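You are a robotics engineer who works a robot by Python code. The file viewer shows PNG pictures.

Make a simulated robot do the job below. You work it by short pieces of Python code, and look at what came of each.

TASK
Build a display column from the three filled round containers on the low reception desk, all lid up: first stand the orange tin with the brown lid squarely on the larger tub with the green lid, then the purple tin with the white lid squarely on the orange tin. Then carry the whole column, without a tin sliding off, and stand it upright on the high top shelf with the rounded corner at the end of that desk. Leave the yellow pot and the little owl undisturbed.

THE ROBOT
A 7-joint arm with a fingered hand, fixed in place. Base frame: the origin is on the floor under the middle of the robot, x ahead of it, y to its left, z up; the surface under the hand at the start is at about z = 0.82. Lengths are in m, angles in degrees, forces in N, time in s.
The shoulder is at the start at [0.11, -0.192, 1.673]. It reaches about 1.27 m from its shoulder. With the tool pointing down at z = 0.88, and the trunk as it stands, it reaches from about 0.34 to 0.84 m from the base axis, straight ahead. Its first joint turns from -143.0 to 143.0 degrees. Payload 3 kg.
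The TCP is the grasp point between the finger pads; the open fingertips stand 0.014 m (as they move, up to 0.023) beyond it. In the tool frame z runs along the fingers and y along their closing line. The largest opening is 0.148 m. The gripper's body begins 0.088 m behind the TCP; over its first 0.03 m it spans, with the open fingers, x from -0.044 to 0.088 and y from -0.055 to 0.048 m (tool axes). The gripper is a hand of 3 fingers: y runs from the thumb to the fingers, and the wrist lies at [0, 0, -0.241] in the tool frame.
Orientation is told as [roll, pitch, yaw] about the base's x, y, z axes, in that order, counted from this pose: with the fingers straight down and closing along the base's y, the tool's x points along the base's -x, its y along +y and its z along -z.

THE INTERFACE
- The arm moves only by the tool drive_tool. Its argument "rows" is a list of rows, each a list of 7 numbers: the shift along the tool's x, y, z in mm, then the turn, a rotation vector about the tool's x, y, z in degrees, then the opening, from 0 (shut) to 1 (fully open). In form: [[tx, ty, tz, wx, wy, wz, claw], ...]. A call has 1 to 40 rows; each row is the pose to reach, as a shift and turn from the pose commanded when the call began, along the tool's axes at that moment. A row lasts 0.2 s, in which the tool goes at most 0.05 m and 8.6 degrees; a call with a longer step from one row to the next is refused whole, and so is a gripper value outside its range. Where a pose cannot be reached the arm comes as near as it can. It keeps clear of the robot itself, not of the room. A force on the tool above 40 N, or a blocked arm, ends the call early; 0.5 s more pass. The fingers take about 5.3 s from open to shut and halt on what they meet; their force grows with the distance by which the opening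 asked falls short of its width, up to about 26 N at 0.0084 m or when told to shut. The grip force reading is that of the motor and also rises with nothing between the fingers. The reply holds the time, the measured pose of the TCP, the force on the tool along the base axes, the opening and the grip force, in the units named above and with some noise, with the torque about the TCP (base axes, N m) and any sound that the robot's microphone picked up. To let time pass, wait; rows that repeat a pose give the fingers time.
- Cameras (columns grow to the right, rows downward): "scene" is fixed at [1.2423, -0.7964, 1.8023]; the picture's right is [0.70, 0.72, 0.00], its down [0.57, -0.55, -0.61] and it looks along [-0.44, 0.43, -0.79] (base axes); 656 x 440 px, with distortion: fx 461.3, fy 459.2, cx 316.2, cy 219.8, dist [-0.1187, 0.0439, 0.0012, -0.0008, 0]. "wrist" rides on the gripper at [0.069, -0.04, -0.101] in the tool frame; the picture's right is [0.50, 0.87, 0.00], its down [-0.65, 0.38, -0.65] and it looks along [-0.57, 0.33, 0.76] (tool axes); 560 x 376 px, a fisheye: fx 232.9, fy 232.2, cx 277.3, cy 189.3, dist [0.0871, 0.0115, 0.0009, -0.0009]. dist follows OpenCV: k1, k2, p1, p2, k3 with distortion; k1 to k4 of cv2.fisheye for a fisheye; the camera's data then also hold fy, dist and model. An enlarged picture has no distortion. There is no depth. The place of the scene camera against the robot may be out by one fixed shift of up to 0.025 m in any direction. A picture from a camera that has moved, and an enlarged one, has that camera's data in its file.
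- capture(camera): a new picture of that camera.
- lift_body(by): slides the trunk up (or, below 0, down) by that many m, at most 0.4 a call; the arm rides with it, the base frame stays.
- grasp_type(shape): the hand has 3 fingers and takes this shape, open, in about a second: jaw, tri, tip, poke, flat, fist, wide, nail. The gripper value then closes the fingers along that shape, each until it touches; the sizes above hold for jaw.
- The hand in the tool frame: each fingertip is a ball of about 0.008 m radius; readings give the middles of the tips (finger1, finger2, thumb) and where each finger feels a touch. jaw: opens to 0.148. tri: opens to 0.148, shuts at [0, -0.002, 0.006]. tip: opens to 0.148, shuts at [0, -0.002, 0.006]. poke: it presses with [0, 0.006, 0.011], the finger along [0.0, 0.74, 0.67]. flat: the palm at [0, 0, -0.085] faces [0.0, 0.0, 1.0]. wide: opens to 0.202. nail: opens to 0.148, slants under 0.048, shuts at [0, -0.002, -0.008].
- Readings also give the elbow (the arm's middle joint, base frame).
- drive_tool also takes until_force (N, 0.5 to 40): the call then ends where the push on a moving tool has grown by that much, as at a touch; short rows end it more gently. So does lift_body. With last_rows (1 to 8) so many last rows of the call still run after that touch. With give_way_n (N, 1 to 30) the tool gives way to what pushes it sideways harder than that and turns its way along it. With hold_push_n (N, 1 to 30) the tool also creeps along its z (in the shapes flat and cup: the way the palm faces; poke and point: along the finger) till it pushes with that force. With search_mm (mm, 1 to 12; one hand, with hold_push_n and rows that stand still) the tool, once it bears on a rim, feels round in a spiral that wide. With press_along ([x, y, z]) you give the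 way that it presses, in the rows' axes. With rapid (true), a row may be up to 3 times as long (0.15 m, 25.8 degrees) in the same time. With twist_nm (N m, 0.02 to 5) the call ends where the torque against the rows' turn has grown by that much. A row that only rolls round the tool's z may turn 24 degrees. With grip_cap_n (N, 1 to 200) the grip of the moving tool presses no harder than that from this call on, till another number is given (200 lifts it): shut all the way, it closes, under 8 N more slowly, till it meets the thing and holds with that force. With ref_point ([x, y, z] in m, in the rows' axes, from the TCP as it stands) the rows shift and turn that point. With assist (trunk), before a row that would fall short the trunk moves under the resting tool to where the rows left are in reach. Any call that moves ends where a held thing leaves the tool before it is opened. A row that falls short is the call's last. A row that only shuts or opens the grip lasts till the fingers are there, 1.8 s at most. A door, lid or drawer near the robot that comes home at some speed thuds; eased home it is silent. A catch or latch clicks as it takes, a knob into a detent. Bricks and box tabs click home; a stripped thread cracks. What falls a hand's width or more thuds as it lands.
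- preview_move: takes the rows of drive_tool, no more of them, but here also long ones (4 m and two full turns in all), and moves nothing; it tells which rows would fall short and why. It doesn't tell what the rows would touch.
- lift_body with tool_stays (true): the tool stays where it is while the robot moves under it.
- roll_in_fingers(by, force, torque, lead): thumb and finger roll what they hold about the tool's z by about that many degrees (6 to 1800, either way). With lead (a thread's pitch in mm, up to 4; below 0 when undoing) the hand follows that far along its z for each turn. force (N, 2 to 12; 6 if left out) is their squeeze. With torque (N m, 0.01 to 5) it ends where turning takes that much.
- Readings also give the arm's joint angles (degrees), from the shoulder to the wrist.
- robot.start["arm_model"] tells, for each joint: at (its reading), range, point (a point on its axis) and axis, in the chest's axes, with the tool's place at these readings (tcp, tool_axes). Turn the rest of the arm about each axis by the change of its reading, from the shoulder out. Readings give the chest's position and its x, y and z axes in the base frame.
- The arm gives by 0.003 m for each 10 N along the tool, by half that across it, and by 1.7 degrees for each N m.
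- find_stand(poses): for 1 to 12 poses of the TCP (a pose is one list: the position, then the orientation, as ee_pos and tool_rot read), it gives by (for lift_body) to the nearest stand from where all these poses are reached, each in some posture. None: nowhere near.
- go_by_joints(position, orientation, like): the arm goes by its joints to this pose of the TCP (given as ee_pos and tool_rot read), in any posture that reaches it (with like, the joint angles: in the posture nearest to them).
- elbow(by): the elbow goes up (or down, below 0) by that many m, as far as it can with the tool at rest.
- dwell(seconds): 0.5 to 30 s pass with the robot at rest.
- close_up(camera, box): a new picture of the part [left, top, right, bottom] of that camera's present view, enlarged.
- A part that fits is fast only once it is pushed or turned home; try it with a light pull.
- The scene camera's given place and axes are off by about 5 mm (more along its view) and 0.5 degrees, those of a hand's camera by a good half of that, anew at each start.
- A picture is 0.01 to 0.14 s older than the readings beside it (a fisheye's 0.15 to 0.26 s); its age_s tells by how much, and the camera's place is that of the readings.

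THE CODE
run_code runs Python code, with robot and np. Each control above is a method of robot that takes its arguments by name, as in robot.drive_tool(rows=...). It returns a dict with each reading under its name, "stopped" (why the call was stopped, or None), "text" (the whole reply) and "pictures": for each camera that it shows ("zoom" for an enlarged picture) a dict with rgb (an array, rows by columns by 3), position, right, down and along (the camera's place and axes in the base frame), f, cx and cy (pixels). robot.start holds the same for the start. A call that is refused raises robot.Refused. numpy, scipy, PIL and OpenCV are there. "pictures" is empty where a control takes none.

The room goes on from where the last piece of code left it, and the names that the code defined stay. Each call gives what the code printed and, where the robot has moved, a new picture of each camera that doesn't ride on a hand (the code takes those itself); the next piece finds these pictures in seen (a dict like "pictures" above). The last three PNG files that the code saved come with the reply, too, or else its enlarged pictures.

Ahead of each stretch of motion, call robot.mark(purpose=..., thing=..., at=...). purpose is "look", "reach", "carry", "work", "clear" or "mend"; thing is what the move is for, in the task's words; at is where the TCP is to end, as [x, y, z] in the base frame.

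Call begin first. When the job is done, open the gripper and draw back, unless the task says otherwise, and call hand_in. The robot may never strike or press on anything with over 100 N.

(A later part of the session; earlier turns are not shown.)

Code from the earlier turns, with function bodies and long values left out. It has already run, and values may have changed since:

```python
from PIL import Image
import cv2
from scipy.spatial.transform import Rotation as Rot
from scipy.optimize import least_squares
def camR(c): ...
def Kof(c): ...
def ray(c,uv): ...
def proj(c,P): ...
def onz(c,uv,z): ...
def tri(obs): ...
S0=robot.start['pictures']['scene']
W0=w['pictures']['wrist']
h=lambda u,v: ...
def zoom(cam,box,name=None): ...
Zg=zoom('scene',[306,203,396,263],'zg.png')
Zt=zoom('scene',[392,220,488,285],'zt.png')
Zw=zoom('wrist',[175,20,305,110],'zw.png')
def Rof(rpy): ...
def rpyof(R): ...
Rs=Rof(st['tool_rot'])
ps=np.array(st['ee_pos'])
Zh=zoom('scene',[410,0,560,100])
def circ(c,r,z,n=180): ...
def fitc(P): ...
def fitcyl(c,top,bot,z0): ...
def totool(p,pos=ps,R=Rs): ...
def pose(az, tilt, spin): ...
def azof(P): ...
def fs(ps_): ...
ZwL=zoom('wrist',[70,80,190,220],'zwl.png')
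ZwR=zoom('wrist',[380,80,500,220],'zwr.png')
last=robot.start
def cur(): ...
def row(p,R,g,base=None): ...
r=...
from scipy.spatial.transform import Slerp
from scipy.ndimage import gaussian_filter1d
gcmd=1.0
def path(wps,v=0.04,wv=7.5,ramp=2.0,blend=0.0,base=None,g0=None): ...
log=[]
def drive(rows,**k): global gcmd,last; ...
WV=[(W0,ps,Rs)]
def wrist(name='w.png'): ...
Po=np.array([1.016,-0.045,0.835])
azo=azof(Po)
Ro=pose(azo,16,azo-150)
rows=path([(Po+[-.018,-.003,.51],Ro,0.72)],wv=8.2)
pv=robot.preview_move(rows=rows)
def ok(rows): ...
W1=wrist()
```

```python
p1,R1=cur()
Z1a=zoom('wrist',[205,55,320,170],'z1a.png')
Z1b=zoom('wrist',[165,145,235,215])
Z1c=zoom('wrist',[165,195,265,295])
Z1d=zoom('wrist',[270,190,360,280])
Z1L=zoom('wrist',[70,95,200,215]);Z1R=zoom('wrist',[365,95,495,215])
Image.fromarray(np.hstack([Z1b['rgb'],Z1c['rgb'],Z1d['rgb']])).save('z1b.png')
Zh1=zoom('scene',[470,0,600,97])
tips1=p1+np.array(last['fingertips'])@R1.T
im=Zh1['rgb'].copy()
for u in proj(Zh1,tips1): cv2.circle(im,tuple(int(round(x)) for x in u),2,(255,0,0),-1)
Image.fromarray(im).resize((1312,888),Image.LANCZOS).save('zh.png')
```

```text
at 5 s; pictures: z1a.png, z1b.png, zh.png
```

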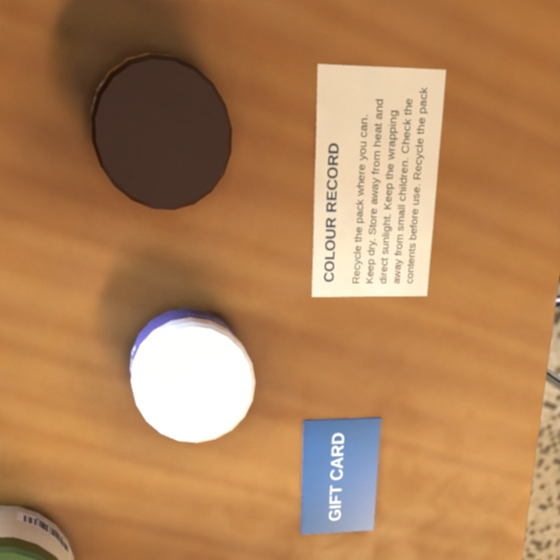

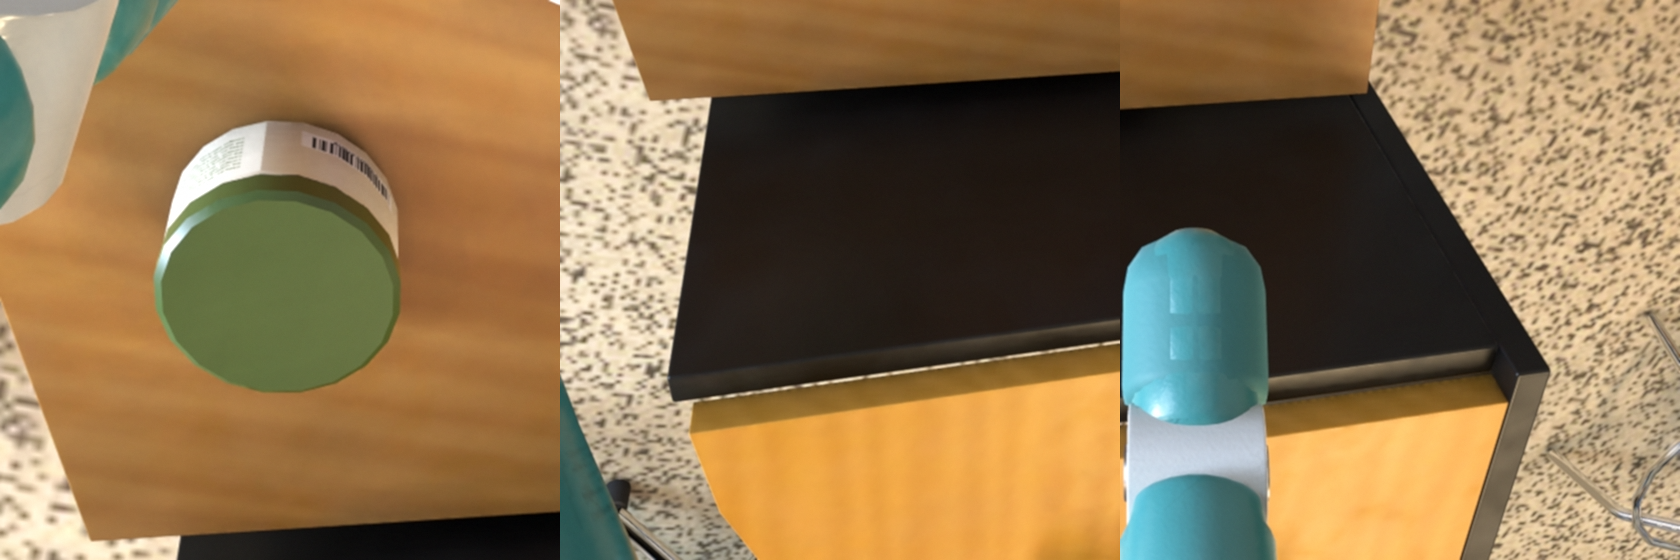

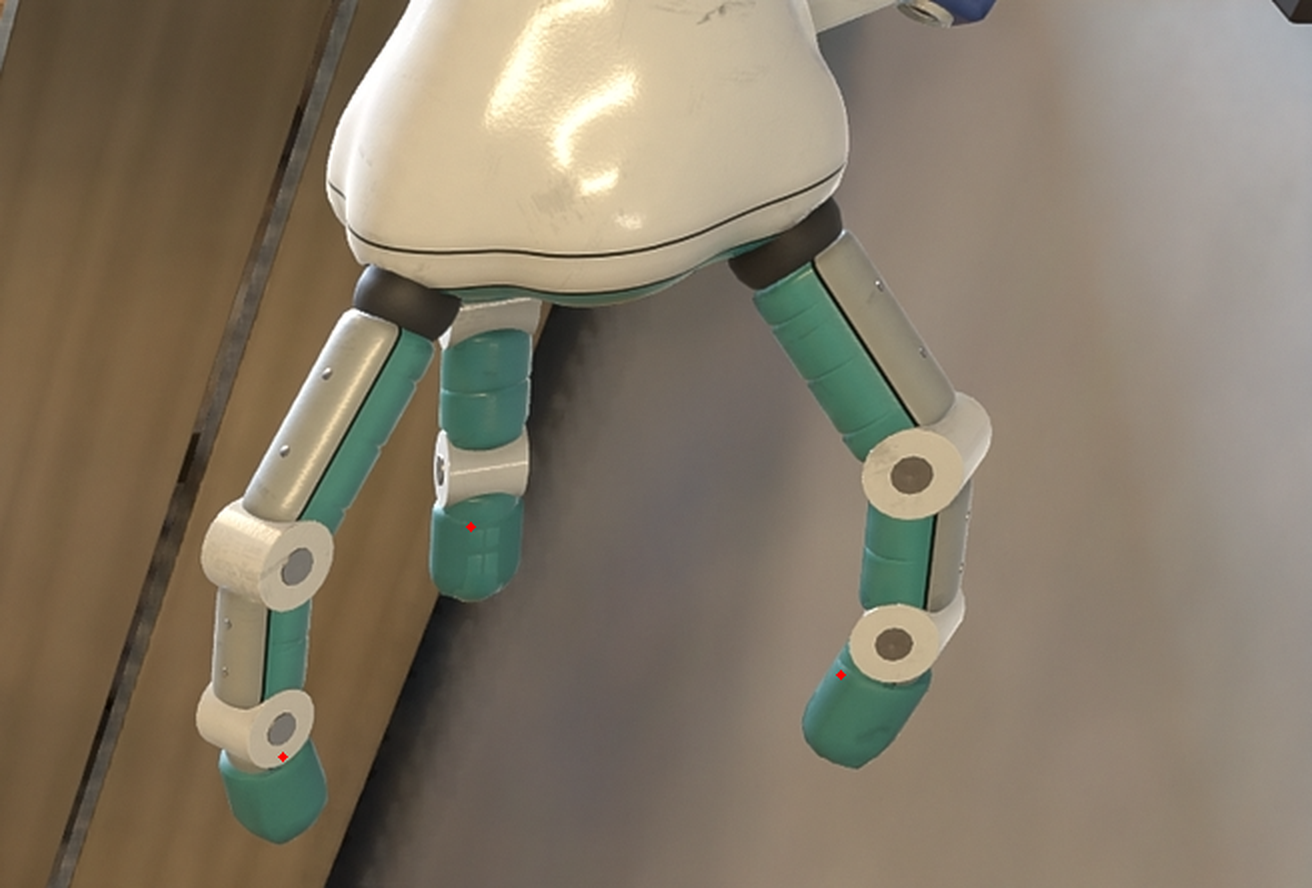

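```python
Zc=zoom('scene',[378,255,512,345],'zc.png')
Zs1=zoom('scene',[225,170,315,230]);Zs2=zoom('scene',[285,355,375,415])
Image.fromarray(np.hstack([Zs1['rgb'],Zs2['rgb']])).save('zs.png')
```

```text
at 5 s; pictures: zc.png, zs.png
```

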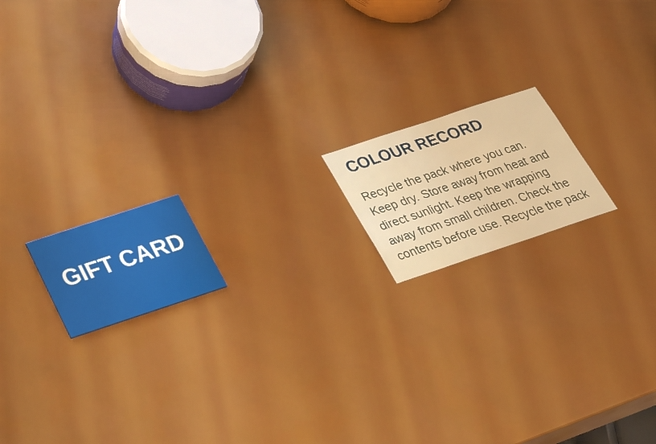

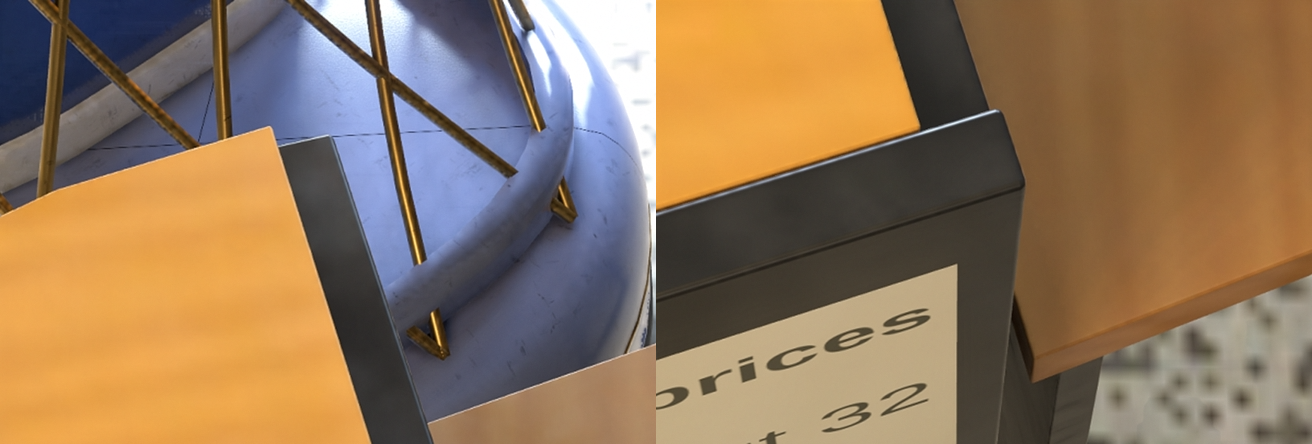

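```python
poses={0:(ps,Rs),1:(p1,R1)}
OBS=[] # (name, cam, view or 's', uv)
def add(c,v,**k):
    for n,uv in k.items(): OBS.append((n,c,v,np.array(uv,float)))
add(Zc,'s',c1=(321.5,155.5),c2=(535,86.5),c3=(617.5,209),c4=(397.5,283.5),g1=(25,243),g2=(178,194.5),g3=(227,287),g4=(70.5,337.5))
add(Zw,0,c1=(168,377),c2=(299.5,531),c4=(92,446),g2=(70,256),g3=(16,312.5))
add(Z1a,1,c1=(311.5,297),c2=(317.5,64),c3=(446,69.5),c4=(427,296),g1=(301.5,534),g2=(303.5,420),g3=(381,417.5),g4=(374,531))
add(Zt,'s',wl=(177,255),bl=(481,133));add(Zw,0,wl=(189,234),bl=(361,432));add(Zg,'s',gl=(329.5,170))
add(Z1b,1,gl=(277,295));add(Z1a,1,bl=(163,133),wl=(193,384))
add(Zs1,'s',s1=(271,126),k1=(331,136));add(Zs2,'s',k2=(1001-656,111),k3=(1024-656,186),d1=(1034-656,360))
add(Z1c,1,s1=(691-560,433),k1=(670-560,379),d2=(650-560,100));add(Z1d,1,k2=(1518-1120,375),k3=(1549-1120,372),d1=(1367-1120,92))
add(S0,'s',dA=h(1222,584),dB=h(1090,275));add(W0,0,dA=h(509,399),dB=h(835,333),d1=h(153,62))
FE={'f1':np.array([.866,.5,0]),'f2':np.array([-.866,.5,0]),'th':np.array([0,-1.,0])}
HO=[] # (cam, camview, handview, finger, side, joint, uv)
def addh(c,cv,hv,f,s,mid,dist):
    if mid is not None: HO.append((c,cv,hv,f,s,0,np.array(mid,float)))
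    if dist is not None: HO.append((c,cv,hv,f,s,1,np.array(dist,float)))
addh(Zh,'s',0,'th',-1,h(478,546),h(404,696));addh(Zh,'s',0,'f2',1,h(926,480),h(928,616));addh(Zh,'s',0,'f1',-1,h(447,263),h(394,368))
addh(ZwL,0,0,'th',1,(292,392),(330,197));addh(ZwR,0,0,'f1',-1,(269,387),(209,206))
addh(Zh1,'s',1,'f1',1,h(911,475),h(893,644));addh(Zh1,'s',1,'f2',-1,h(297,566),h(282,729));addh(Zh1,'s',1,'th',-1,None,h(439,469))
addh(W1,1,1,'th',1,h(212,349),h(323,264));addh(W1,1,1,'f1',-1,h(917,348),h(832,251))
def fix(c,v,X):
    c=dict(c)
    if v=='s':
        Q=Rot.from_rotvec(X['s'][3:]).as_matrix();c['position']=c['position']+X['s'][:3]
    else:
        p,R=poses[v];e=X.get(('v',v),np.zeros(6));E=Rot.from_rotvec(e[3:]).as_matrix()
        Q=E@Rot.from_rotvec(R@X['w'][3:]).as_matrix();c['position']=p+E@(c['position']+R@X['w'][:3]-p)+e[:3]
    for k in('right','down','along'): c[k]=Q@c[k]
    return c
DESK={'c1','c2','c3','c4','g1','g2','g3','g4','d1','d2','dA','dB'}
def bundle(extra=None,X0=None):
    X={'s':np.zeros(6),'w':np.zeros(6),'zd':np.array([.8]),'t':np.array([.0105,.009])}
    for v in poses: X[('v',v)]=np.zeros(6)
    for v in {o[2] for o in HO}: X[('h',v)]=np.array([.069,-.048,.075,-.014])
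    for n in sorted({o[0] for o in OBS}):
        ob=[(o[1],o[3]) for o in OBS if o[0]==n]
        X[n]=tri(ob)[0] if len(ob)>1 else onz(*ob[0],.8)[0]
    if X0: X.update(X0)
    keys=list(X);ix=np.cumsum([0]+[len(X[k]) for k in keys]);un=lambda x:{k:x[ix[i]:ix[i+1]] for i,k in enumerate(keys)}
    loc=[ray(o[1],o[3])[0]@np.linalg.inv(camR(o[1])) for o in OBS];loch=[ray(o[0],o[6])[0]@np.linalg.inv(camR(o[0])) for o in HO]
    def f(x):
        X=un(x);r=[];cc={}
        def ang(c,v,P,l,sig):
            if id(c) not in cc: cc[id(c)]=fix(c,v,X)
            c2=cc[id(c)];q=camR(c2)@(P-c2['position']);dist=np.linalg.norm(q);return (q/dist-l)/np.hypot(1.0/c['f'],sig/dist)
        for o,l in zip(OBS,loc): r.append(ang(o[1],o[2],X[o[0]],l,0.0002))
        for (c,cv,hv,fn,s,j,uv),l in zip(HO,loch):
            e=FE[fn];hh=X[('h',hv)];q=e*hh[2*j]+np.array([-e[1],e[0],0])*s*X['t'][j]+[0,0,hh[2*j+1]]
            p,R=poses[hv];ev=X[('v',hv)];r.append(ang(c,cv,p+ev[:3]+Rot.from_rotvec(ev[3:]).apply(R@q),l,0.0006))
        r.append(X['s']/np.r_[[.012]*3,[np.radians(.5)]*3]);r.append(X['w']/np.r_[[.003]*3,[np.radians(.35)]*3])
        for v in poses: r.append(X[('v',v)]/np.r_[[.0005]*3,[np.radians(.08)]*3])
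        r.append([(X[n][2]-X['zd'][0]-(0.001 if n[0]=='g' else 0.0003))/0.0004 for n in sorted(DESK) if n in X])
        if extra: r.append(extra(X))
        return np.concatenate(r)
    s=least_squares(f,np.concatenate([X[k] for k in keys]),loss='soft_l1',x_scale=0.001)
    sd=un(np.sqrt(np.diag(np.linalg.pinv(s.jac.T@s.jac))))
    res=np.linalg.norm(s.fun[:3*(len(OBS)+len(HO))].reshape(-1,3),axis=1)
    print('rms',np.sqrt((res**2).mean()),'big',[((OBS+HO)[i][0] if i<len(OBS) else (OBS+HO)[i][1:6],round(res[i],1)) for i in np.where(res>2.5)[0]])
    return un(s.x),sd
X,sd=bundle()
for k in X: print(k,X[k],sd[k][:3])
```

```text
rms 1.282054466406209 big [('wl', np.float64(3.1)), ((1, 1, 'th', 1, 1), np.float64(6.9))]
s [-0.0043  0.0095 -0.0011  0.003   0.0013  0.004 ] [0.0052 0.011  0.005 ]
w [ 0.0002 -0.0017  0.0021  0.0029 -0.0017  0.0038] [0.0011 0.0008 0.0032]
zd [0.8192] [0.0107]
t [0.009 0.008] [0.0007 0.0006]
('v', 0) [-0.0003  0.0002  0.0002 -0.0004 -0.0005  0.0002] [0.0006 0.0005 0.0005]
('v', 1) [ 0.0003 -0.0002 -0.0002  0.0004 -0.0001 -0.0002] [0.0006 0.0005 0.0005]
('h', 0) [ 0.0677 -0.0492  0.0799 -0.0168] [0.0011 0.0037 0.0013]
('h', 1) [ 0.0679 -0.0498  0.0683 -0.0151] [0.0011 0.0037 0.0012]
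bl [ 1.0121 -0.0467  0.8576] [0.0016 0.0008 0.0103]
c1 [ 1.0557 -0.1694  0.8195] [0.0022 0.0018 0.0108]
c2 [ 1.1093 -0.0537  0.8195] [0.003  0.0009 0.0108]
c3 [ 1.1786 -0.086   0.8194] [0.0039 0.0012 0.0108]
c4 [ 1.1251 -0.2015  0.8195] [0.0031 0.0023 0.0107]
d1 [ 1.0682 -0.5601  0.8194] [0.0029 0.0073 0.0108]
d2 [ 0.6435 -0.3344  0.8195] [0.0043 0.0042 0.0108]
dA [1.3648 0.1224 0.8195] [0.0072 0.0041 0.0108]
dB [0.9567 0.5279 0.8195] [0.0037 0.0098 0.0108]
g1 [ 0.9829 -0.3181  0.8202] [0.0016 0.0038 0.0108]
g2 [ 1.0189 -0.241   0.8202] [0.0018 0.0028 0.0107]
g3 [ 1.0676 -0.2639  0.82  ] [0.0024 0.0031 0.0107]
g4 [ 1.0317 -0.3412  0.8203] [0.0021 0.0042 0.0108]
gl [ 0.7981 -0.2382  0.8872] [0.0021 0.0027 0.0099]
k1 [ 0.6597 -0.3723  1.0211] [0.0042 0.0045 0.0081]
k2 [ 1.0609 -0.576   1.0395] [0.0028 0.0075 0.0078]
k3 [ 1.0769 -0.5847  1.0394] [0.003  0.0076 0.0078]
s1 [ 0.6591 -0.3936  1.0413] [0.0043 0.0048 0.0079]
wl [ 0.9659 -0.1743  0.8579] [0.0013 0.0019 0.0103]
at 5 s; pictures: none, as the robot has not moved
```

```python
pb,e=tri([(fix(S0,'s',X),h(872,140)),(fix(W0,0,X),h(1020,118))]);print('bike bar',pb,e,onz(S0,[h(663,137)],pb[2]))
if pb[2]<0.95 or onz(S0,[h(663,137)],pb[2])[0][1]>0.0:
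    last=robot.lift_body(by=-0.4);print(last['text'])
    W2=wrist();poses[2]=cur()
```

```text
bike bar [0.61   0.3329 0.9909] [0.0019, 0.0019] [[0.3976 0.0903 0.9909]]
time_s: 10.2
ee_pos: [0.9963, -0.0459, 0.9473]
tool_rot: [8.3, 13.9, -139.7]
contact_force: [0.5, 0.1, 0.3]
torque: [-0.01, -0.01, -0.02]
finger_gap: 0.1038
grip_force: 0.1
shape: jaw
fingertips: [[0.0534, 0.0311, 0.0055], [-0.053, 0.0306, 0.0063], [0.0002, -0.0624, 0.0059]]
joint angles: [14.1, 32.2, -15.9, 5.2, 0.8, -33.4, 69.1]
elbow: [0.6679, -0.1364, 1.1746]
trunk travel left (down, up): [-0.391, 0.499]
chest position: [0.0037, -0.0009, 1.188]
chest axes: [[1.0, 0.0, -0.0025], [0.0, 1.0, 0.0011], [0.0025, -0.0011, 1.0]]
at 10 s; pictures: scene, w.png
```

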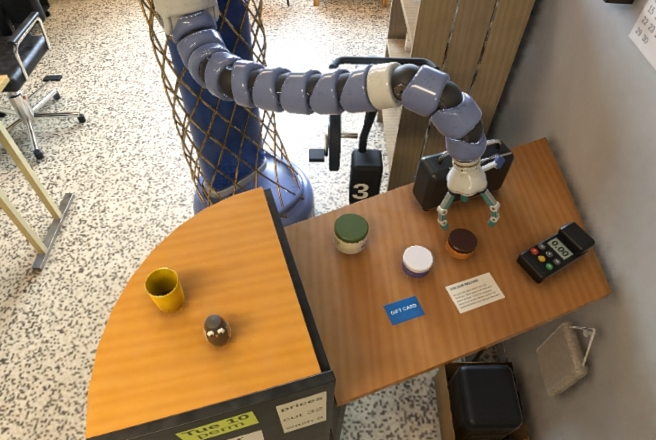

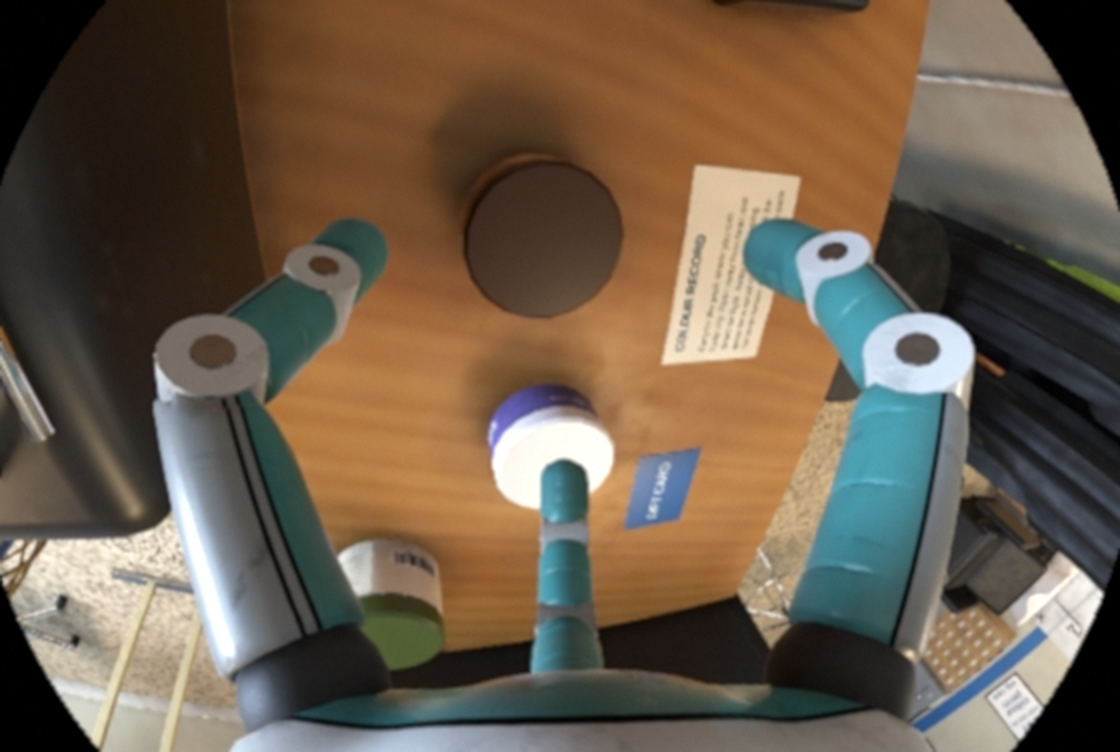

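```python
Z2o=zoom('wrist',[222,68,322,168]);Z2p=zoom('wrist',[235,183,315,263]);Z2g=zoom('wrist',[155,260,235,340])
Image.fromarray(np.hstack([Z2o['rgb'],Z2p['rgb'],Z2g['rgb']])).save('z2a.png')
Z2c=zoom('wrist',[305,73,425,193]);Z2d=zoom('wrist',[295,215,390,310])
Image.fromarray(np.hstack([Z2c['rgb'],Z2d['rgb']])).save('z2b.png')
Zh2=zoom('scene',[415,165,520,235]);Image.fromarray(Zh2['rgb']).resize((1312,888),Image.LANCZOS).save('zh.png')
```

```text
at 10 s; pictures: z2a.png, z2b.png, zh.png
```

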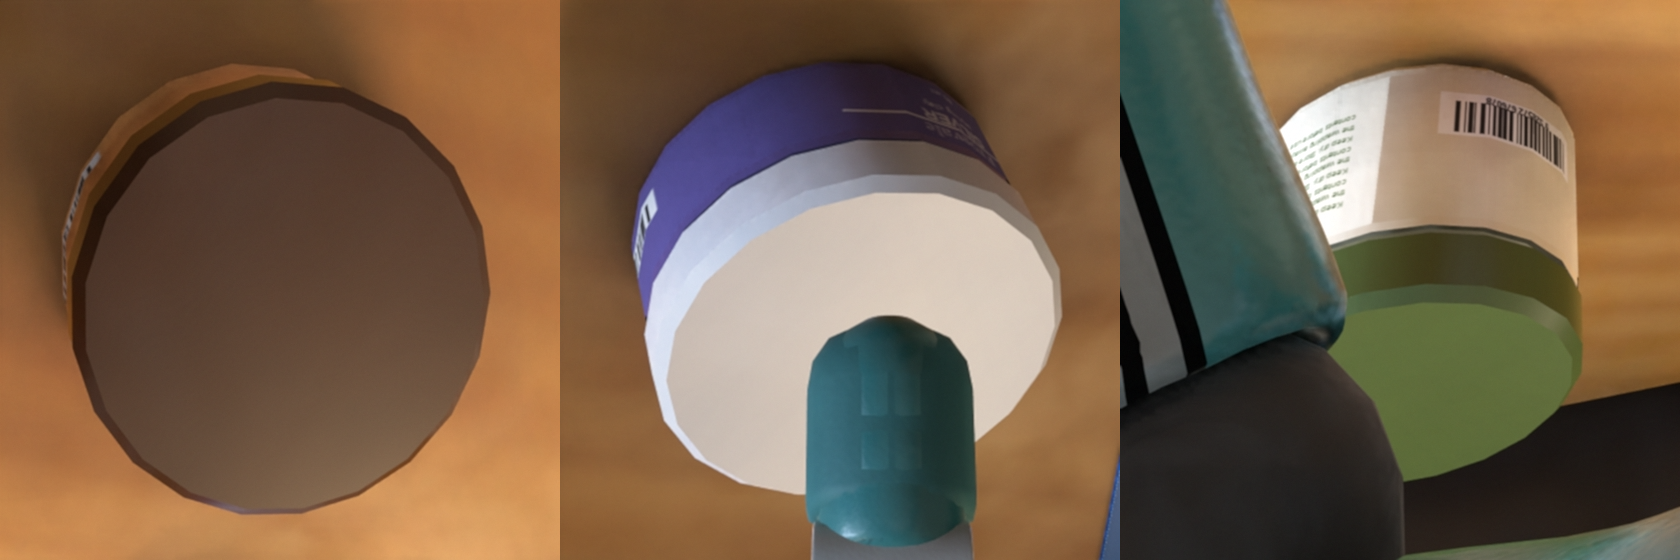

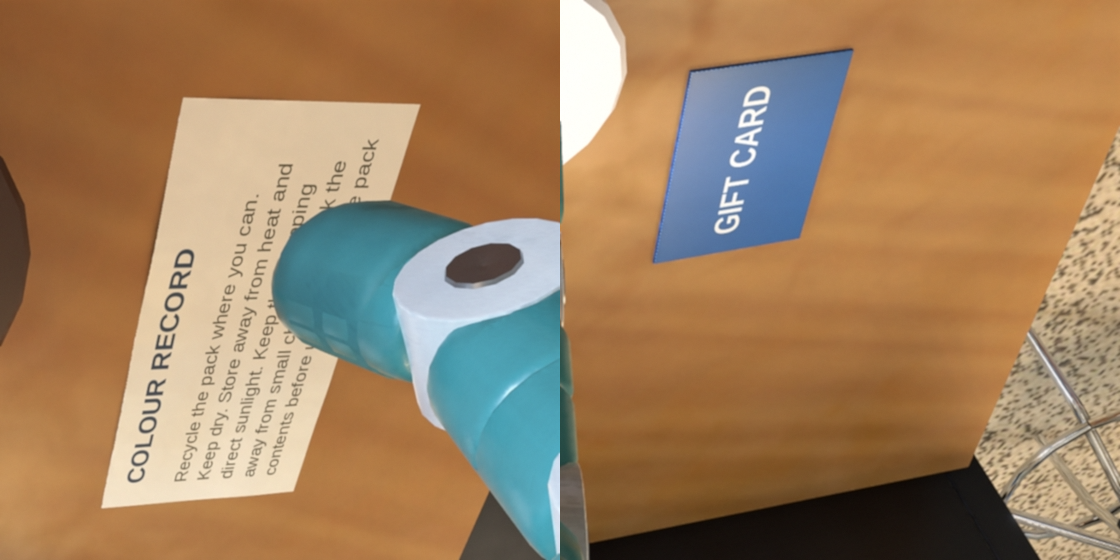

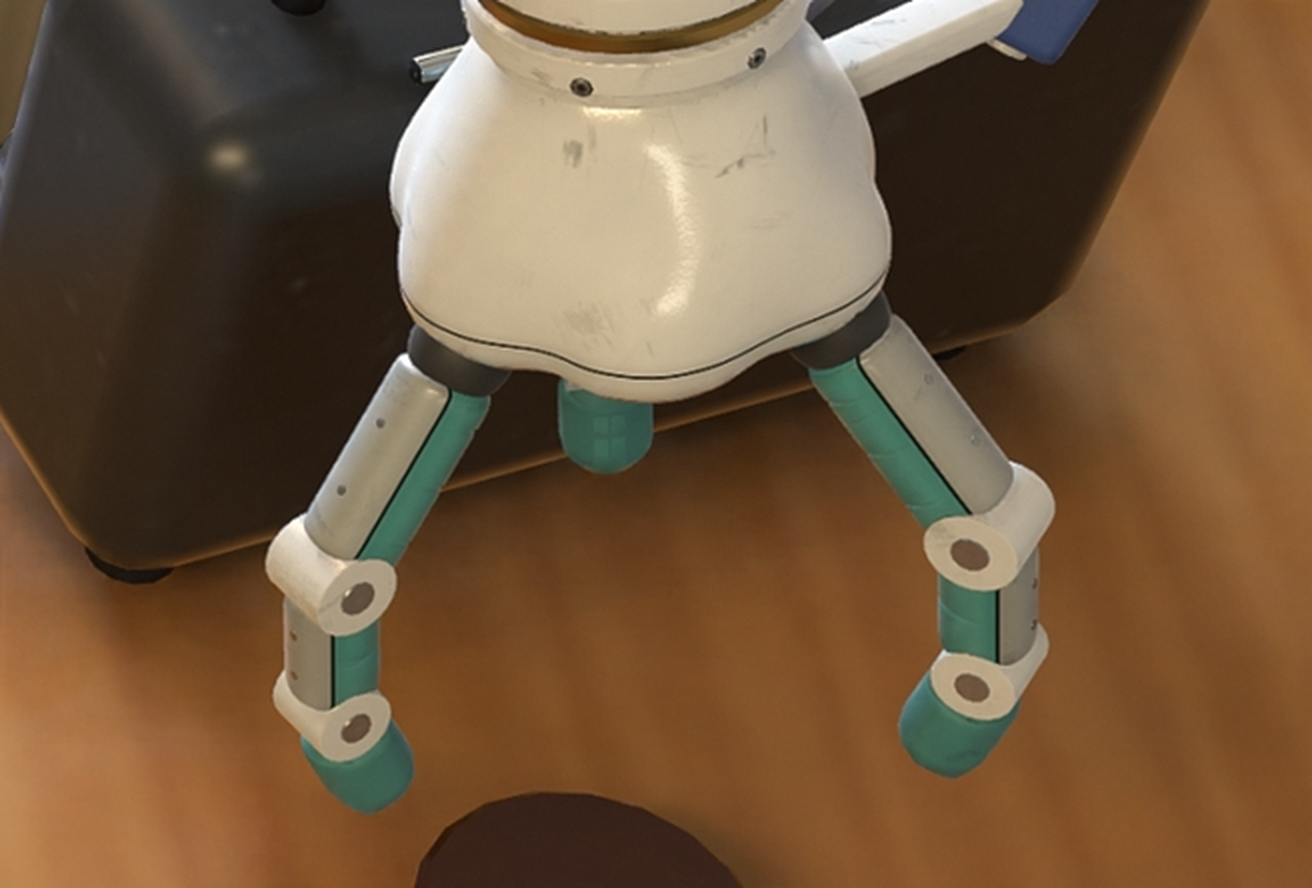

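```python
add(Z2c,2,c1=(102,508),c2=(183,97),c3=(421,104),c4=(293,491))
add(Z2d,2,g1=(654-560,263),g2=(690-560,72),g3=(853-560,50),g4=(800-560,238),d1=(969-560,467))
addh(Zh2,'s',2,'f1',1,h(970,554),h(971,687));addh(Zh2,'s',2,'f2',-1,h(357,598),h(356,728))
OBS[:]=[o for o in OBS if o[0] not in('wl','bl','gl')]
HO[:]=[o for o in HO if not(o[1]==1 and o[5]==1)]
X,sd=bundle()
for k in X: print(k,X[k],sd[k][:3])
zd=X['zd'][0]
sh=lambda L,dx:[(u-dx,v) for u,v in L]
CY={'tub':[(Zg,'s',[(213,160),(222,127),(262,90),(320,79),(380,90),(425,122),(446,175),(436,214),(385,256),(320,264),(259,242),(219,193)],[(210,316),(235,350),(290,373),(330,377),(365,371),(400,352)]),
 (Z1b,1,[(161,285),(172,247),(210,214),(262,199),(325,208),(372,243),(393,295),(375,347),(330,380),(280,390),(220,376),(176,336)],[(185,160),(225,131),(265,121),(320,126),(360,148)]),
 (Z2g,2,sh([(1350,318),(1400,304),(1450,303),(1500,309),(1550,330),(1572,358),(1562,405),(1526,438),(1470,465),(1410,480)],1120),sh([(1305,105),(1345,81),(1390,69),(1440,64),(1490,70),(1530,85),(1560,107)],1120))],
 'purple':[(Zt,'s',[(83,240),(92,208),(135,178),(165,174),(222,189),(262,228),(273,262),(262,302),(215,331),(160,328),(110,299),(88,268)],[(70,330),(92,363),(130,385),(165,391),(200,386),(235,365)]),
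 (Z2p,2,sh([(667,380),(678,326),(712,273),(761,229),(820,202),(878,192),(935,194),(985,209),(1026,238),(1051,275),(1055,322),(1040,372),(1004,420),(711,463),(679,427)],560),sh([(640,190),(668,143),(711,102),(762,74),(815,61),(866,61),(915,73)],560))],
 'orange':[(Zt,'s',[(387,115),(400,80),(450,58),(505,66),(555,100),(574,150),(560,186),(510,208),(450,198),(405,165)],[(368,200),(390,236),(430,260),(468,267),(505,261),(535,244)]),
 (Z2o,2,[(86,282),(106,214),(150,157),(210,117),(277,98),(344,103),(404,131),(451,177),(479,234),(486,296),(475,357),(448,411),(407,457),(357,491),(301,508),(243,508),(188,491),(139,457),(103,408),(85,348)],[(130,103),(180,75),(235,64),(290,68)])]}
for n in CY:
    for c,v,t,b in CY[n]: print(n,v,*fitcyl(fix(c,v,X),t,b,zd))
```

```text
rms 0.7488197348517314 big []
s [-0.0042  0.0078  0.0009  0.003  -0.0001  0.0038] [0.0033 0.0042 0.0032]
w [-0.     -0.0016  0.0012  0.003  -0.0021  0.0039] [0.0006 0.0005 0.0025]
zd [0.8193] [0.0027]
t [0.0088 0.0083] [0.0007 0.0005]
('v', 0) [-0.0001 -0.0002  0.0001 -0.0016 -0.0007  0.0002] [0.0005 0.0005 0.0005]
('v', 1) [ 0.0007 -0.     -0.0001  0.0004 -0.0021 -0.    ] [0.0008 0.0005 0.0005]
('v', 2) [-0.0004  0.0002 -0.     -0.0005  0.0004 -0.0004] [0.0006 0.0005 0.0005]
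('h', 0) [ 0.0677 -0.05    0.0797 -0.0178] [0.0006 0.0025 0.0006]
('h', 1) [ 0.0679 -0.0504  0.0694 -0.0156] [0.0006 0.0026 0.0007]
('h', 2) [ 0.0686 -0.048   0.0699 -0.0139] [0.0007 0.0028 0.0007]
c1 [ 1.0571 -0.1702  0.8197] [0.001  0.0008 0.0028]
c2 [ 1.1106 -0.0543  0.8196] [0.001  0.0007 0.0028]
c3 [ 1.18   -0.0865  0.8195] [0.0012 0.0009 0.0028]
c4 [ 1.1263 -0.2022  0.8195] [0.0012 0.0009 0.0028]
d1 [ 1.0694 -0.5613  0.8194] [0.002  0.0017 0.0028]
d2 [ 0.6443 -0.3348  0.8196] [0.0017 0.0019 0.0028]
dA [1.3666 0.1223 0.8196] [0.0032 0.0032 0.0028]
dB [0.9577 0.5278 0.8196] [0.0034 0.0048 0.0028]
g1 [ 0.9841 -0.319   0.8204] [0.0012 0.0011 0.0028]
g2 [ 1.0198 -0.2418  0.8203] [0.0011 0.0009 0.0028]
g3 [ 1.0687 -0.2648  0.8202] [0.0012 0.001  0.0028]
g4 [ 1.033  -0.342   0.8204] [0.0013 0.0012 0.0028]
k1 [ 0.6599 -0.3731  1.0209] [0.0015 0.0017 0.0028]
k2 [ 1.0617 -0.5773  1.0399] [0.002  0.0019 0.0027]
k3 [ 1.0778 -0.586   1.0398] [0.0021 0.002  0.0028]
s1 [ 0.6592 -0.3945  1.0411] [0.0016 0.0017 0.0028]
tub s [ 0.7971 -0.2374  0.0655  0.0403  0.0424] 0.0009741589998523564
tub 1 [ 0.7959 -0.2437  0.0595  0.0409  0.0449] 0.0005152105341806879
tub 2 [ 0.7966 -0.2435  0.0667  0.0409  0.0419] 0.0009050043778868824
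purple s [ 0.9676 -0.1755  0.0421  0.0347  0.0346] 0.0006564236150912797
purple 2 [ 0.9673 -0.1757  0.0394  0.0352  0.0359] 0.000626080075247247
orange s [ 1.0128 -0.0476  0.0394  0.0351  0.0356] 0.0007589976568782644
orange 2 [ 1.0134 -0.0473  0.0411  0.035   0.0358] 0.0004139288147802164
at 10 s; pictures: none, as the robot has not moved
```

```python
def grasp_pos(cxy,R,az,hc=0.021):
    a=np.radians(az);return np.array([cxy[0]+0.0008*np.cos(a),cxy[1]+0.0008*np.sin(a),zd+hc])-0.006*R[:,2]
co=np.array([1.0133,-0.0474]);Pg=grasp_pos(co,Ro,azo);print(Pg)
rows=path([(Pg+[0,0,.05],Ro,0.69,0.025),(Pg,Ro,0.64,0.016)],blend=0.4)
if ok(rows):
    robot.mark(purpose='reach',thing='orange tin with the brown lid',at=Pg.tolist())
    drive(rows);W3=wrist();poses[3]=cur()
    Z=zoom('scene',[410,195,515,265],'z.png')
```

```text
[ 1.0125 -0.0475  0.846 ]
time_s: 12.4
ee_pos: [1.0138, -0.0475, 0.8474]
tool_rot: [8.2, 13.8, -139.8]
contact_force: [0.9, 1.0, -0.7]
torque: [-0.01, 0.01, 0.01]
finger_gap: 0.096
grip_force: 0.0
shape: jaw
fingertips: [[0.048, 0.0284, 0.0055], [-0.0477, 0.0271, 0.0063], [-0.0005, -0.0559, 0.0059]]
joint angles: [11.2, 31.1, -13.9, 2.3, -0.6, -28.7, 67.6]
elbow: [0.6792, -0.1325, 1.1274]
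joints allow a turn about the tool's z of: [120.0, -240.0]
trunk travel left (down, up): [-0.391, 0.499]
chest position: [0.0038, -0.0009, 1.188]
chest axes: [[1.0, 0.0, -0.0025], [0.0, 1.0, 0.0011], [0.0025, -0.0011, 1.0]]
at 12 s; pictures: scene, w.png, z.png
```

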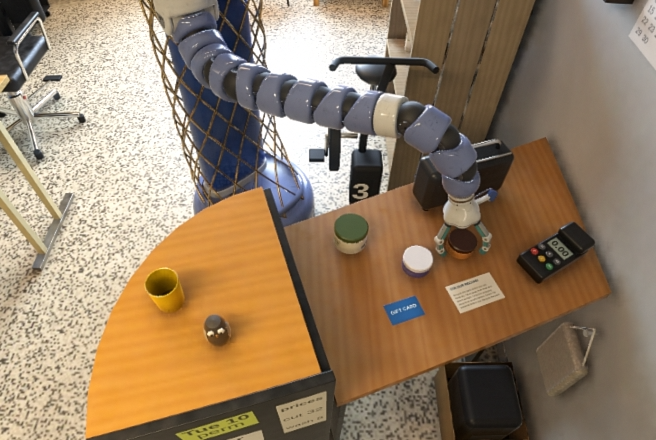

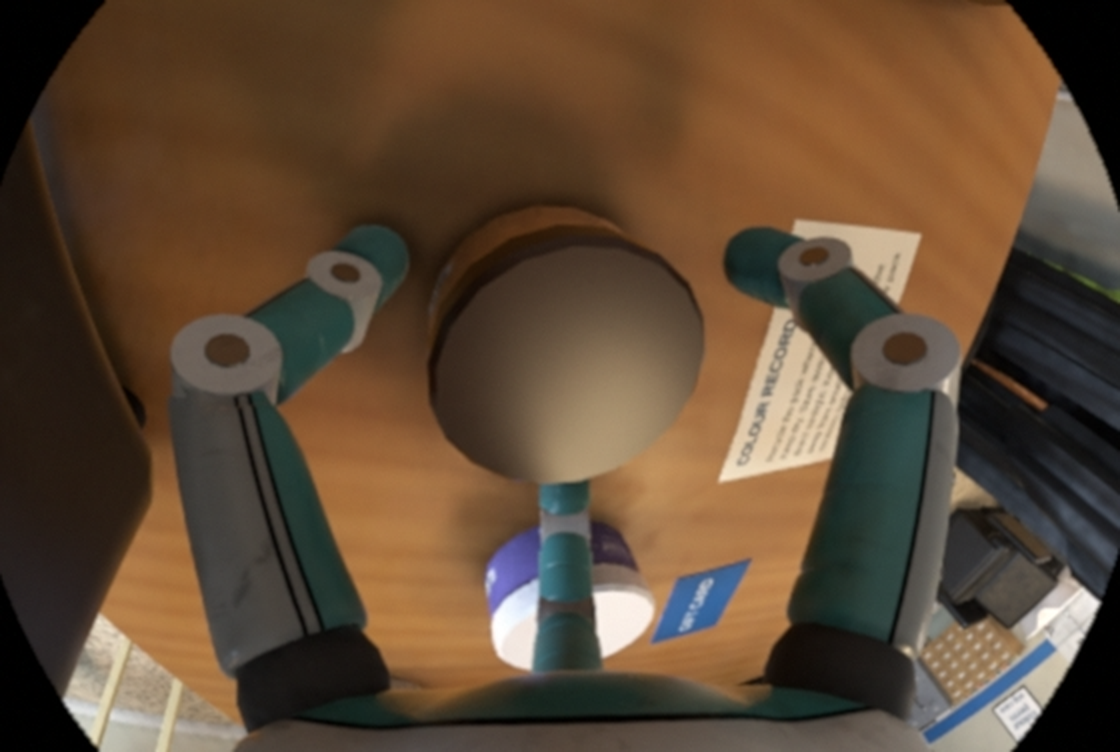

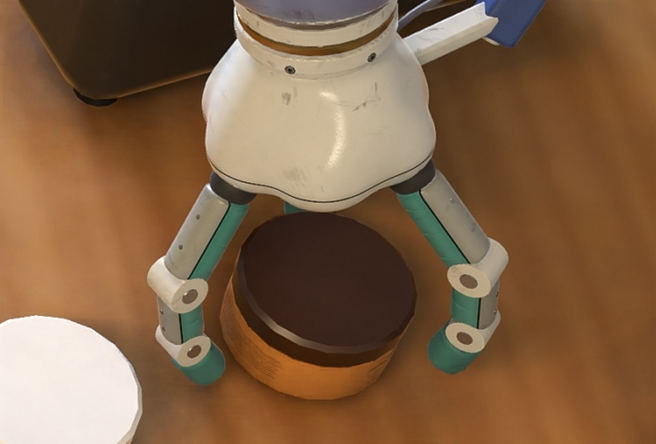

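```python
BOXT=[200,92,365,252]
Z3o=zoom('wrist',BOXT);Z3c=zoom('wrist',[315,225,415,325]);Zh3=Z
p,R=cur();Pt=p+[-.001,0,-.002]
rows=[row(Pt,R,0.56),row(Pt,R,0.0),row(Pt,R,0.0)]
drive(rows,grip_cap_n=14)
Z4o=zoom('wrist',BOXT);poses[4]=cur();grip_o=last
Image.fromarray(np.hstack([Z3o['rgb'],Z4o['rgb'],Z3c['rgb']])).save('z.png')
```

```text
time_s: 14.2
ee_pos: [1.012, -0.0471, 0.8455]
tool_rot: [8.2, 13.8, -139.8]
contact_force: [-0.3, 0.9, -0.5]
mean force: [-0.25, 0.23, -0.27]
torque: [0.05, 0.03, 0.0]
finger_gap: 0.0676
grip_force: 14.2
shape: jaw
fingertips: [[0.0359, 0.0211, 0.0059], [-0.0361, 0.0213, 0.0061], [0.0002, -0.0426, 0.007]]
touch: [[0.031, 0.019, 0.0038], [-0.0315, 0.0182, 0.0064], [0.0005, -0.0364, 0.0072]]
joint angles: [11.6, 31.0, -14.2, 2.4, -0.9, -28.8, 67.7]
elbow: [0.6787, -0.1326, 1.1238]
joints allow a turn about the tool's z of: [120.0, -240.0]
trunk travel left (down, up): [-0.391, 0.499]
chest position: [0.0038, -0.0009, 1.188]
chest axes: [[1.0, 0.0, -0.0025], [0.0, 1.0, 0.0011], [0.0025, -0.0011, 1.0]]
at 14 s; pictures: scene, z.png
```

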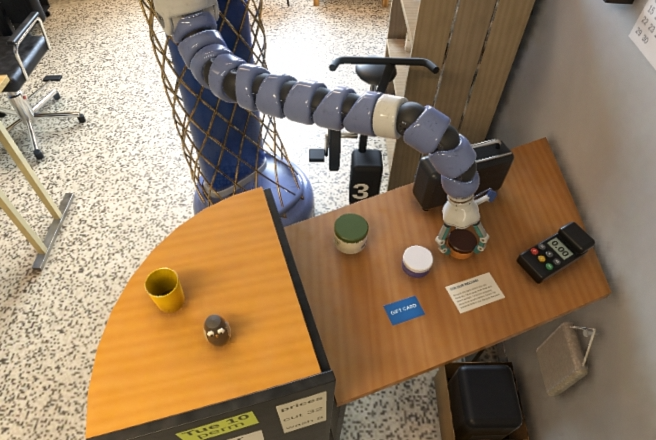

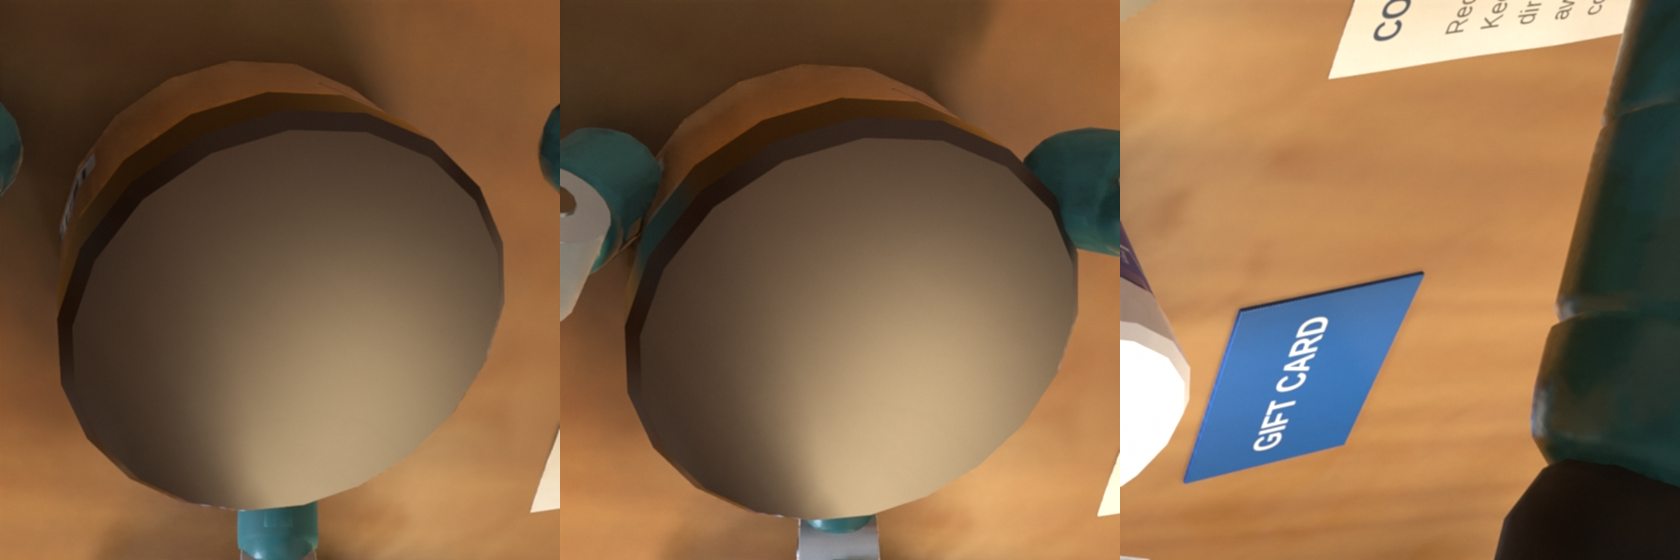

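```python
add(Z3c,3,c1=(1329-1120,78),g1=(1184-1120,483),g2=(1240-1120,312),g3=(1424-1120,274),g4=(1345-1120,444))
add(W3,3,c2=h(796,220),c3=h(921,234))
addh(Zh3,'s',3,'f1',1,(468,282),(465,339));addh(Zh3,'s',3,'f2',-1,(190,296),(195,352))
addh(W3,3,3,'th',1,h(227,350),h(345,272));addh(W3,3,3,'f1',-1,h(904,347),h(814,256))
X,sd=bundle(X0=X);zd=X['zd'][0]
for k in ['s','w','zd','s1',('h',0),('h',2),('h',3)]: print(k,X[k],sd[k][:3])
CY['orange'].append((Z3o,3,[(73,327),(94,258),(144,197),(212,152),(290,129),(367,132),(429,156),(474,198),(498,252),(500,311),(485,368),(452,420),(406,462),(352,494),(292,509),(230,508),(171,488),(118,449),(84,394)],[(120,115),(170,80),(230,62),(295,64)]))
def jointfit(L):
    L=[(fix(c,v,X),t,b) for c,v,t,b in L]
    def f(x):
        return np.concatenate([np.r_[np.linalg.norm(onz(c,t,x[2])[:,:2]-x[:2],axis=1)-x[3],np.linalg.norm(onz(c,b,x[5])[:,:2]-x[:2],axis=1)-x[4]] for c,t,b in L])
    c0,r0=fitc(onz(L[0][0],L[0][1],.87));s=least_squares(f,[*c0,.87,r0,r0,.82]);return s.x,np.abs(s.fun).max()
FIT={n:jointfit(CY[n]) for n in CY}
for n in FIT: print(n,FIT[n])
```

```text
rms 1.2066011763495188 big [((3, 3, 'th', 1, 1), np.float64(8.4))]
s [-0.0056  0.0094 -0.0012  0.0046  0.0002  0.0032] [0.0031 0.0039 0.0029]
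w [-0.0001 -0.0022  0.0007  0.0012 -0.0022  0.0049] [0.0005 0.0005 0.0023]
zd [0.8219] [0.0024]
s1 [ 0.6596 -0.3926  1.0424] [0.0015 0.0016 0.0026]
('h', 0) [ 0.0678 -0.0506  0.0797 -0.0182] [0.0006 0.0023 0.0006]
('h', 2) [ 0.0684 -0.0503  0.0695 -0.016 ] [0.0007 0.0025 0.0007]
('h', 3) [ 0.0665 -0.0498  0.065  -0.0151] [0.0005 0.0024 0.0006]
tub (array([ 0.7992, -0.2381,  0.89  ,  0.0402,  0.0418,  0.8251]), np.float64(0.0011927603479223309))
purple (array([ 0.9671, -0.1735,  0.8621,  0.0348,  0.0348,  0.8215]), np.float64(0.0009983927161494113))
orange (array([ 1.0133, -0.0473,  0.8619,  0.0349,  0.0359,  0.8235]), np.float64(0.0018126380301909245))
at 14 s; pictures: none, as the robot has not moved
```

```python
HO[:]=[o for o in HO if not(o[1]==3 and o[5]==1)]
X,sd=bundle(X0=X);zd=X['zd'][0]
FIT={n:jointfit(CY[n]) for n in CY}
print(zd,X['w'],X['s']);[print(n,FIT[n]) for n in FIT]
ct=FIT['tub'][0][:2];ztub=FIT['tub'][0][2]
p4,R4=cur()
tw=p4+np.array(last['fingertips'])@R4.T;cin,rin=fitc(tw);print('tin centre by tips',cin,rin)
off_o=np.r_[p4[:2]-cin,p4[2]-zd]
Ph=np.r_[ct,ztub+0.025]+off_o
rows=path([(p4+[-.003,0,.03],R4,0,0.018),(p4+[-.03,-.045,.095],R4,0,0.03),(Ph+[.07,.045,.015],R4,0,0.035),(Ph,R4,0,0.025)],blend=0.6,ramp=2.5)
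if ok(rows):
    robot.mark(purpose='carry',thing='orange tin with the brown lid',at=(Ph-[0,0,.025]).tolist())
    drive(rows);W5=wrist();poses[5]=cur()
    Z5o=zoom('wrist',BOXT);Z5t=zoom('wrist',[200,55,365,215]);Image.fromarray(np.hstack([Z5o['rgb'],Z5t['rgb']])).save('z.png')
    Zh5=zoom('scene',[298,180,418,260]);Image.fromarray(Zh5['rgb']).resize((1312,888),Image.LANCZOS).save('zh.png')
```

```text
rms 0.7382365586309297 big []
0.8216431662678282 [-0.0002 -0.0018  0.0008  0.0019 -0.0024  0.0045] [-0.0053  0.0102 -0.0001  0.0034 -0.0002  0.0039]
tub (array([ 0.7995, -0.2386,  0.8899,  0.0402,  0.0419,  0.825 ]), np.float64(0.0011564275760240564))
purple (array([ 0.9673, -0.1739,  0.8619,  0.0348,  0.0349,  0.8213]), np.float64(0.001007049276793133))
orange (array([ 1.0135, -0.0477,  0.8617,  0.0349,  0.0359,  0.8233]), np.float64(0.001766169789852938))
tin centre by tips [ 1.0124 -0.0467] 0.04122342426727178
would fall short: row 10, 11, 12, 13, 14, 15 (row 10: joint 3, 6 at its end (1 is at the shoulder); short by 0.024 m and 0.0 degrees; the last pose is in reach with the trunk moved by 0.15 m; with assist the robot looks for a place from which the rows are in reach)
fingertips at the last pose, as now bent (base frame): [[0.84, -0.234, 0.944], [0.787, -0.279, 0.927], [0.775, -0.208, 0.926]]
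at 14 s; pictures: scene
```

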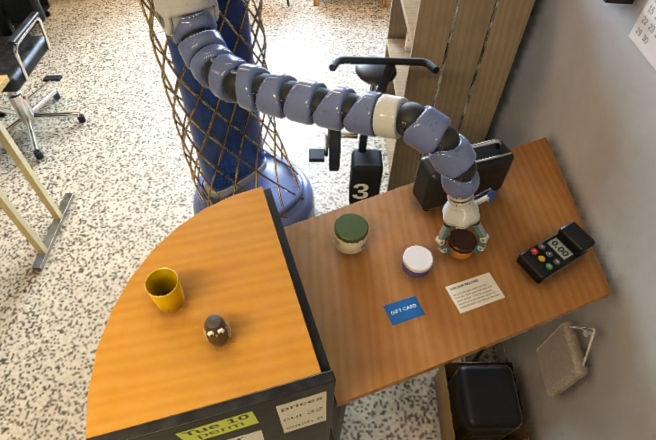

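```python
AM=robot.start['arm_model']
def fk(q,chest):
    T=np.eye(4);pts=[]
    for qi,a0,pt,ax in zip(q,AM['at'],AM['point'],AM['axis']):
        pt=np.array(pt);pts.append(T[:3,:3]@pt+T[:3,3]);Rm=Rot.from_rotvec(np.array(ax)*np.radians(qi-a0)).as_matrix();M=np.eye(4);M[:3,:3]=Rm;M[:3,3]=pt-Rm@pt;T=T@M
    return T[:3,:3]@AM['tcp']+T[:3,3]+chest,T[:3,:3]@np.array(AM['tool_axes']).T,np.array(pts)+chest
lo,hi=np.array(AM['range']).T
def ik(p,R,cz,q0):
    ch=np.array([.004,-.001,cz]);q0=np.clip(q0,lo+.01,hi-.01)
    def f(q):
        a,b,_=fk(q,ch);return np.r_[(a-p)*1000,Rot.from_matrix(b.T@R).as_rotvec(degrees=True)*3,(q-q0)*0.01]
    s=least_squares(f,q0,bounds=(lo,hi));return s.x.round(1),round(np.linalg.norm(s.fun[:6]),1)
print(fk(last['joint angles'],np.array(last['chest position']))[0],p4)
Rz=lambda a:Rot.from_euler('z',a,degrees=True).as_matrix()
for dz in (0.10,0.13,0.16,0.2):
    for yaw in (0,20):
        R=Rz(yaw)@R4;T=Ph-[0,0,dz]
        pv=robot.preview_move(rows=[row((p4+T)/2,R,0),row(T+[0,0,.045],R,0),row(T,R,0),row(T-[0,0,.03],R,0)])
        print(dz,yaw,pv['text'].split('\n')[0][:130],ik(Ph,R,1.188+dz,np.array(last['joint angles'])))
Pp=np.array([.9673,-.174,.846])
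for dz in (0.05,0.10,0.13,0.16,0.2):
    print('purple',dz,[(t,ik(Pp,pose(azof(Pp),t,-150),1.188+dz,np.array(last['joint angles']))[1]) for t in (6,9,12,15,18,22)])
```

```text
[ 1.0027 -0.0459  0.8321] [ 1.012  -0.0471  0.8455]
0.1 0 would fall short: row 2, 3, 4 (row 2: joint 3, 6 at its end (1 is at the shoulder); short by 0.11 m and 0.0 degrees; another postu (array([ 59.1,  37. , -36. ,  -2.3,  25.4, -27.2,  60.4]), np.float64(42.8))
0.1 20 would fall short: row 2, 3, 4 (row 2: joint 3, 6 at its end (1 is at the shoulder); short by 0.113 m and 0.0 degrees; another post (array([ 61.7,  37. , -36. ,  -2.6,  30.9, -26.6,  36.4]), np.float64(34.1))
0.13 0 would fall short: row 2 (row 2: joint 3, 6 at its end (1 is at the shoulder); short by 0.062 m and 1.0 degrees; another posture of (array([ 57.4,  37. , -36. ,  -4.6,  25. , -23.6,  58.4]), np.float64(34.3))
0.13 20 would fall short: row 2 (row 2: joint 3, 6 at its end (1 is at the shoulder); short by 0.062 m and 1.0 degrees; another posture of (array([ 60.1,  37. , -36. ,  -4.7,  30.9, -23.2,  33.6]), np.float64(25.6))
0.16 0 every row is in reach (array([ 23.7,  37. , -12.1, -17. ,  24.1,  -9.2,  30.8]), np.float64(1.1))
0.16 20 every row is in reach (array([ 58.2,  37. , -36. ,  -6.9,  31.1, -19.5,  31.2]), np.float64(13.2))
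0.2 0 every row is in reach (array([ 33.5,  35.8, -21.1, -15. ,  24.7,  -9.7,  39.6]), np.float64(0.0))
0.2 20 every row is in reach (array([ 56.4,  35.9, -36. ,  -8.3,  27. , -16.4,  32.4]), np.float64(0.0))
purple 0.05 [(6, np.float64(0.0)), (9, np.float64(0.0)), (12, np.float64(0.0)), (15, np.float64(0.0)), (18, np.float64(0.0)), (22, np.float64(0.0))]
purple 0.1 [(6, np.float64(0.0)), (9, np.float64(0.0)), (12, np.float64(0.0)), (15, np.float64(0.0)), (18, np.float64(0.0)), (22, np.float64(0.0))]
purple 0.13 [(6, np.float64(0.0)), (9, np.float64(0.0)), (12, np.float64(0.0)), (15, np.float64(0.0)), (18, np.float64(0.0)), (22, np.float64(0.0))]
purple 0.16 [(6, np.float64(0.0)), (9, np.float64(0.0)), (12, np.float64(0.0)), (15, np.float64(0.0)), (18, np.float64(0.0)), (22, np.float64(0.0))]
purple 0.2 [(6, np.float64(0.8)), (9, np.float64(0.0)), (12, np.float64(0.0)), (15, np.float64(0.0)), (18, np.float64(0.0)), (22, np.float64(0.0))]
at 14 s; pictures: scene
```

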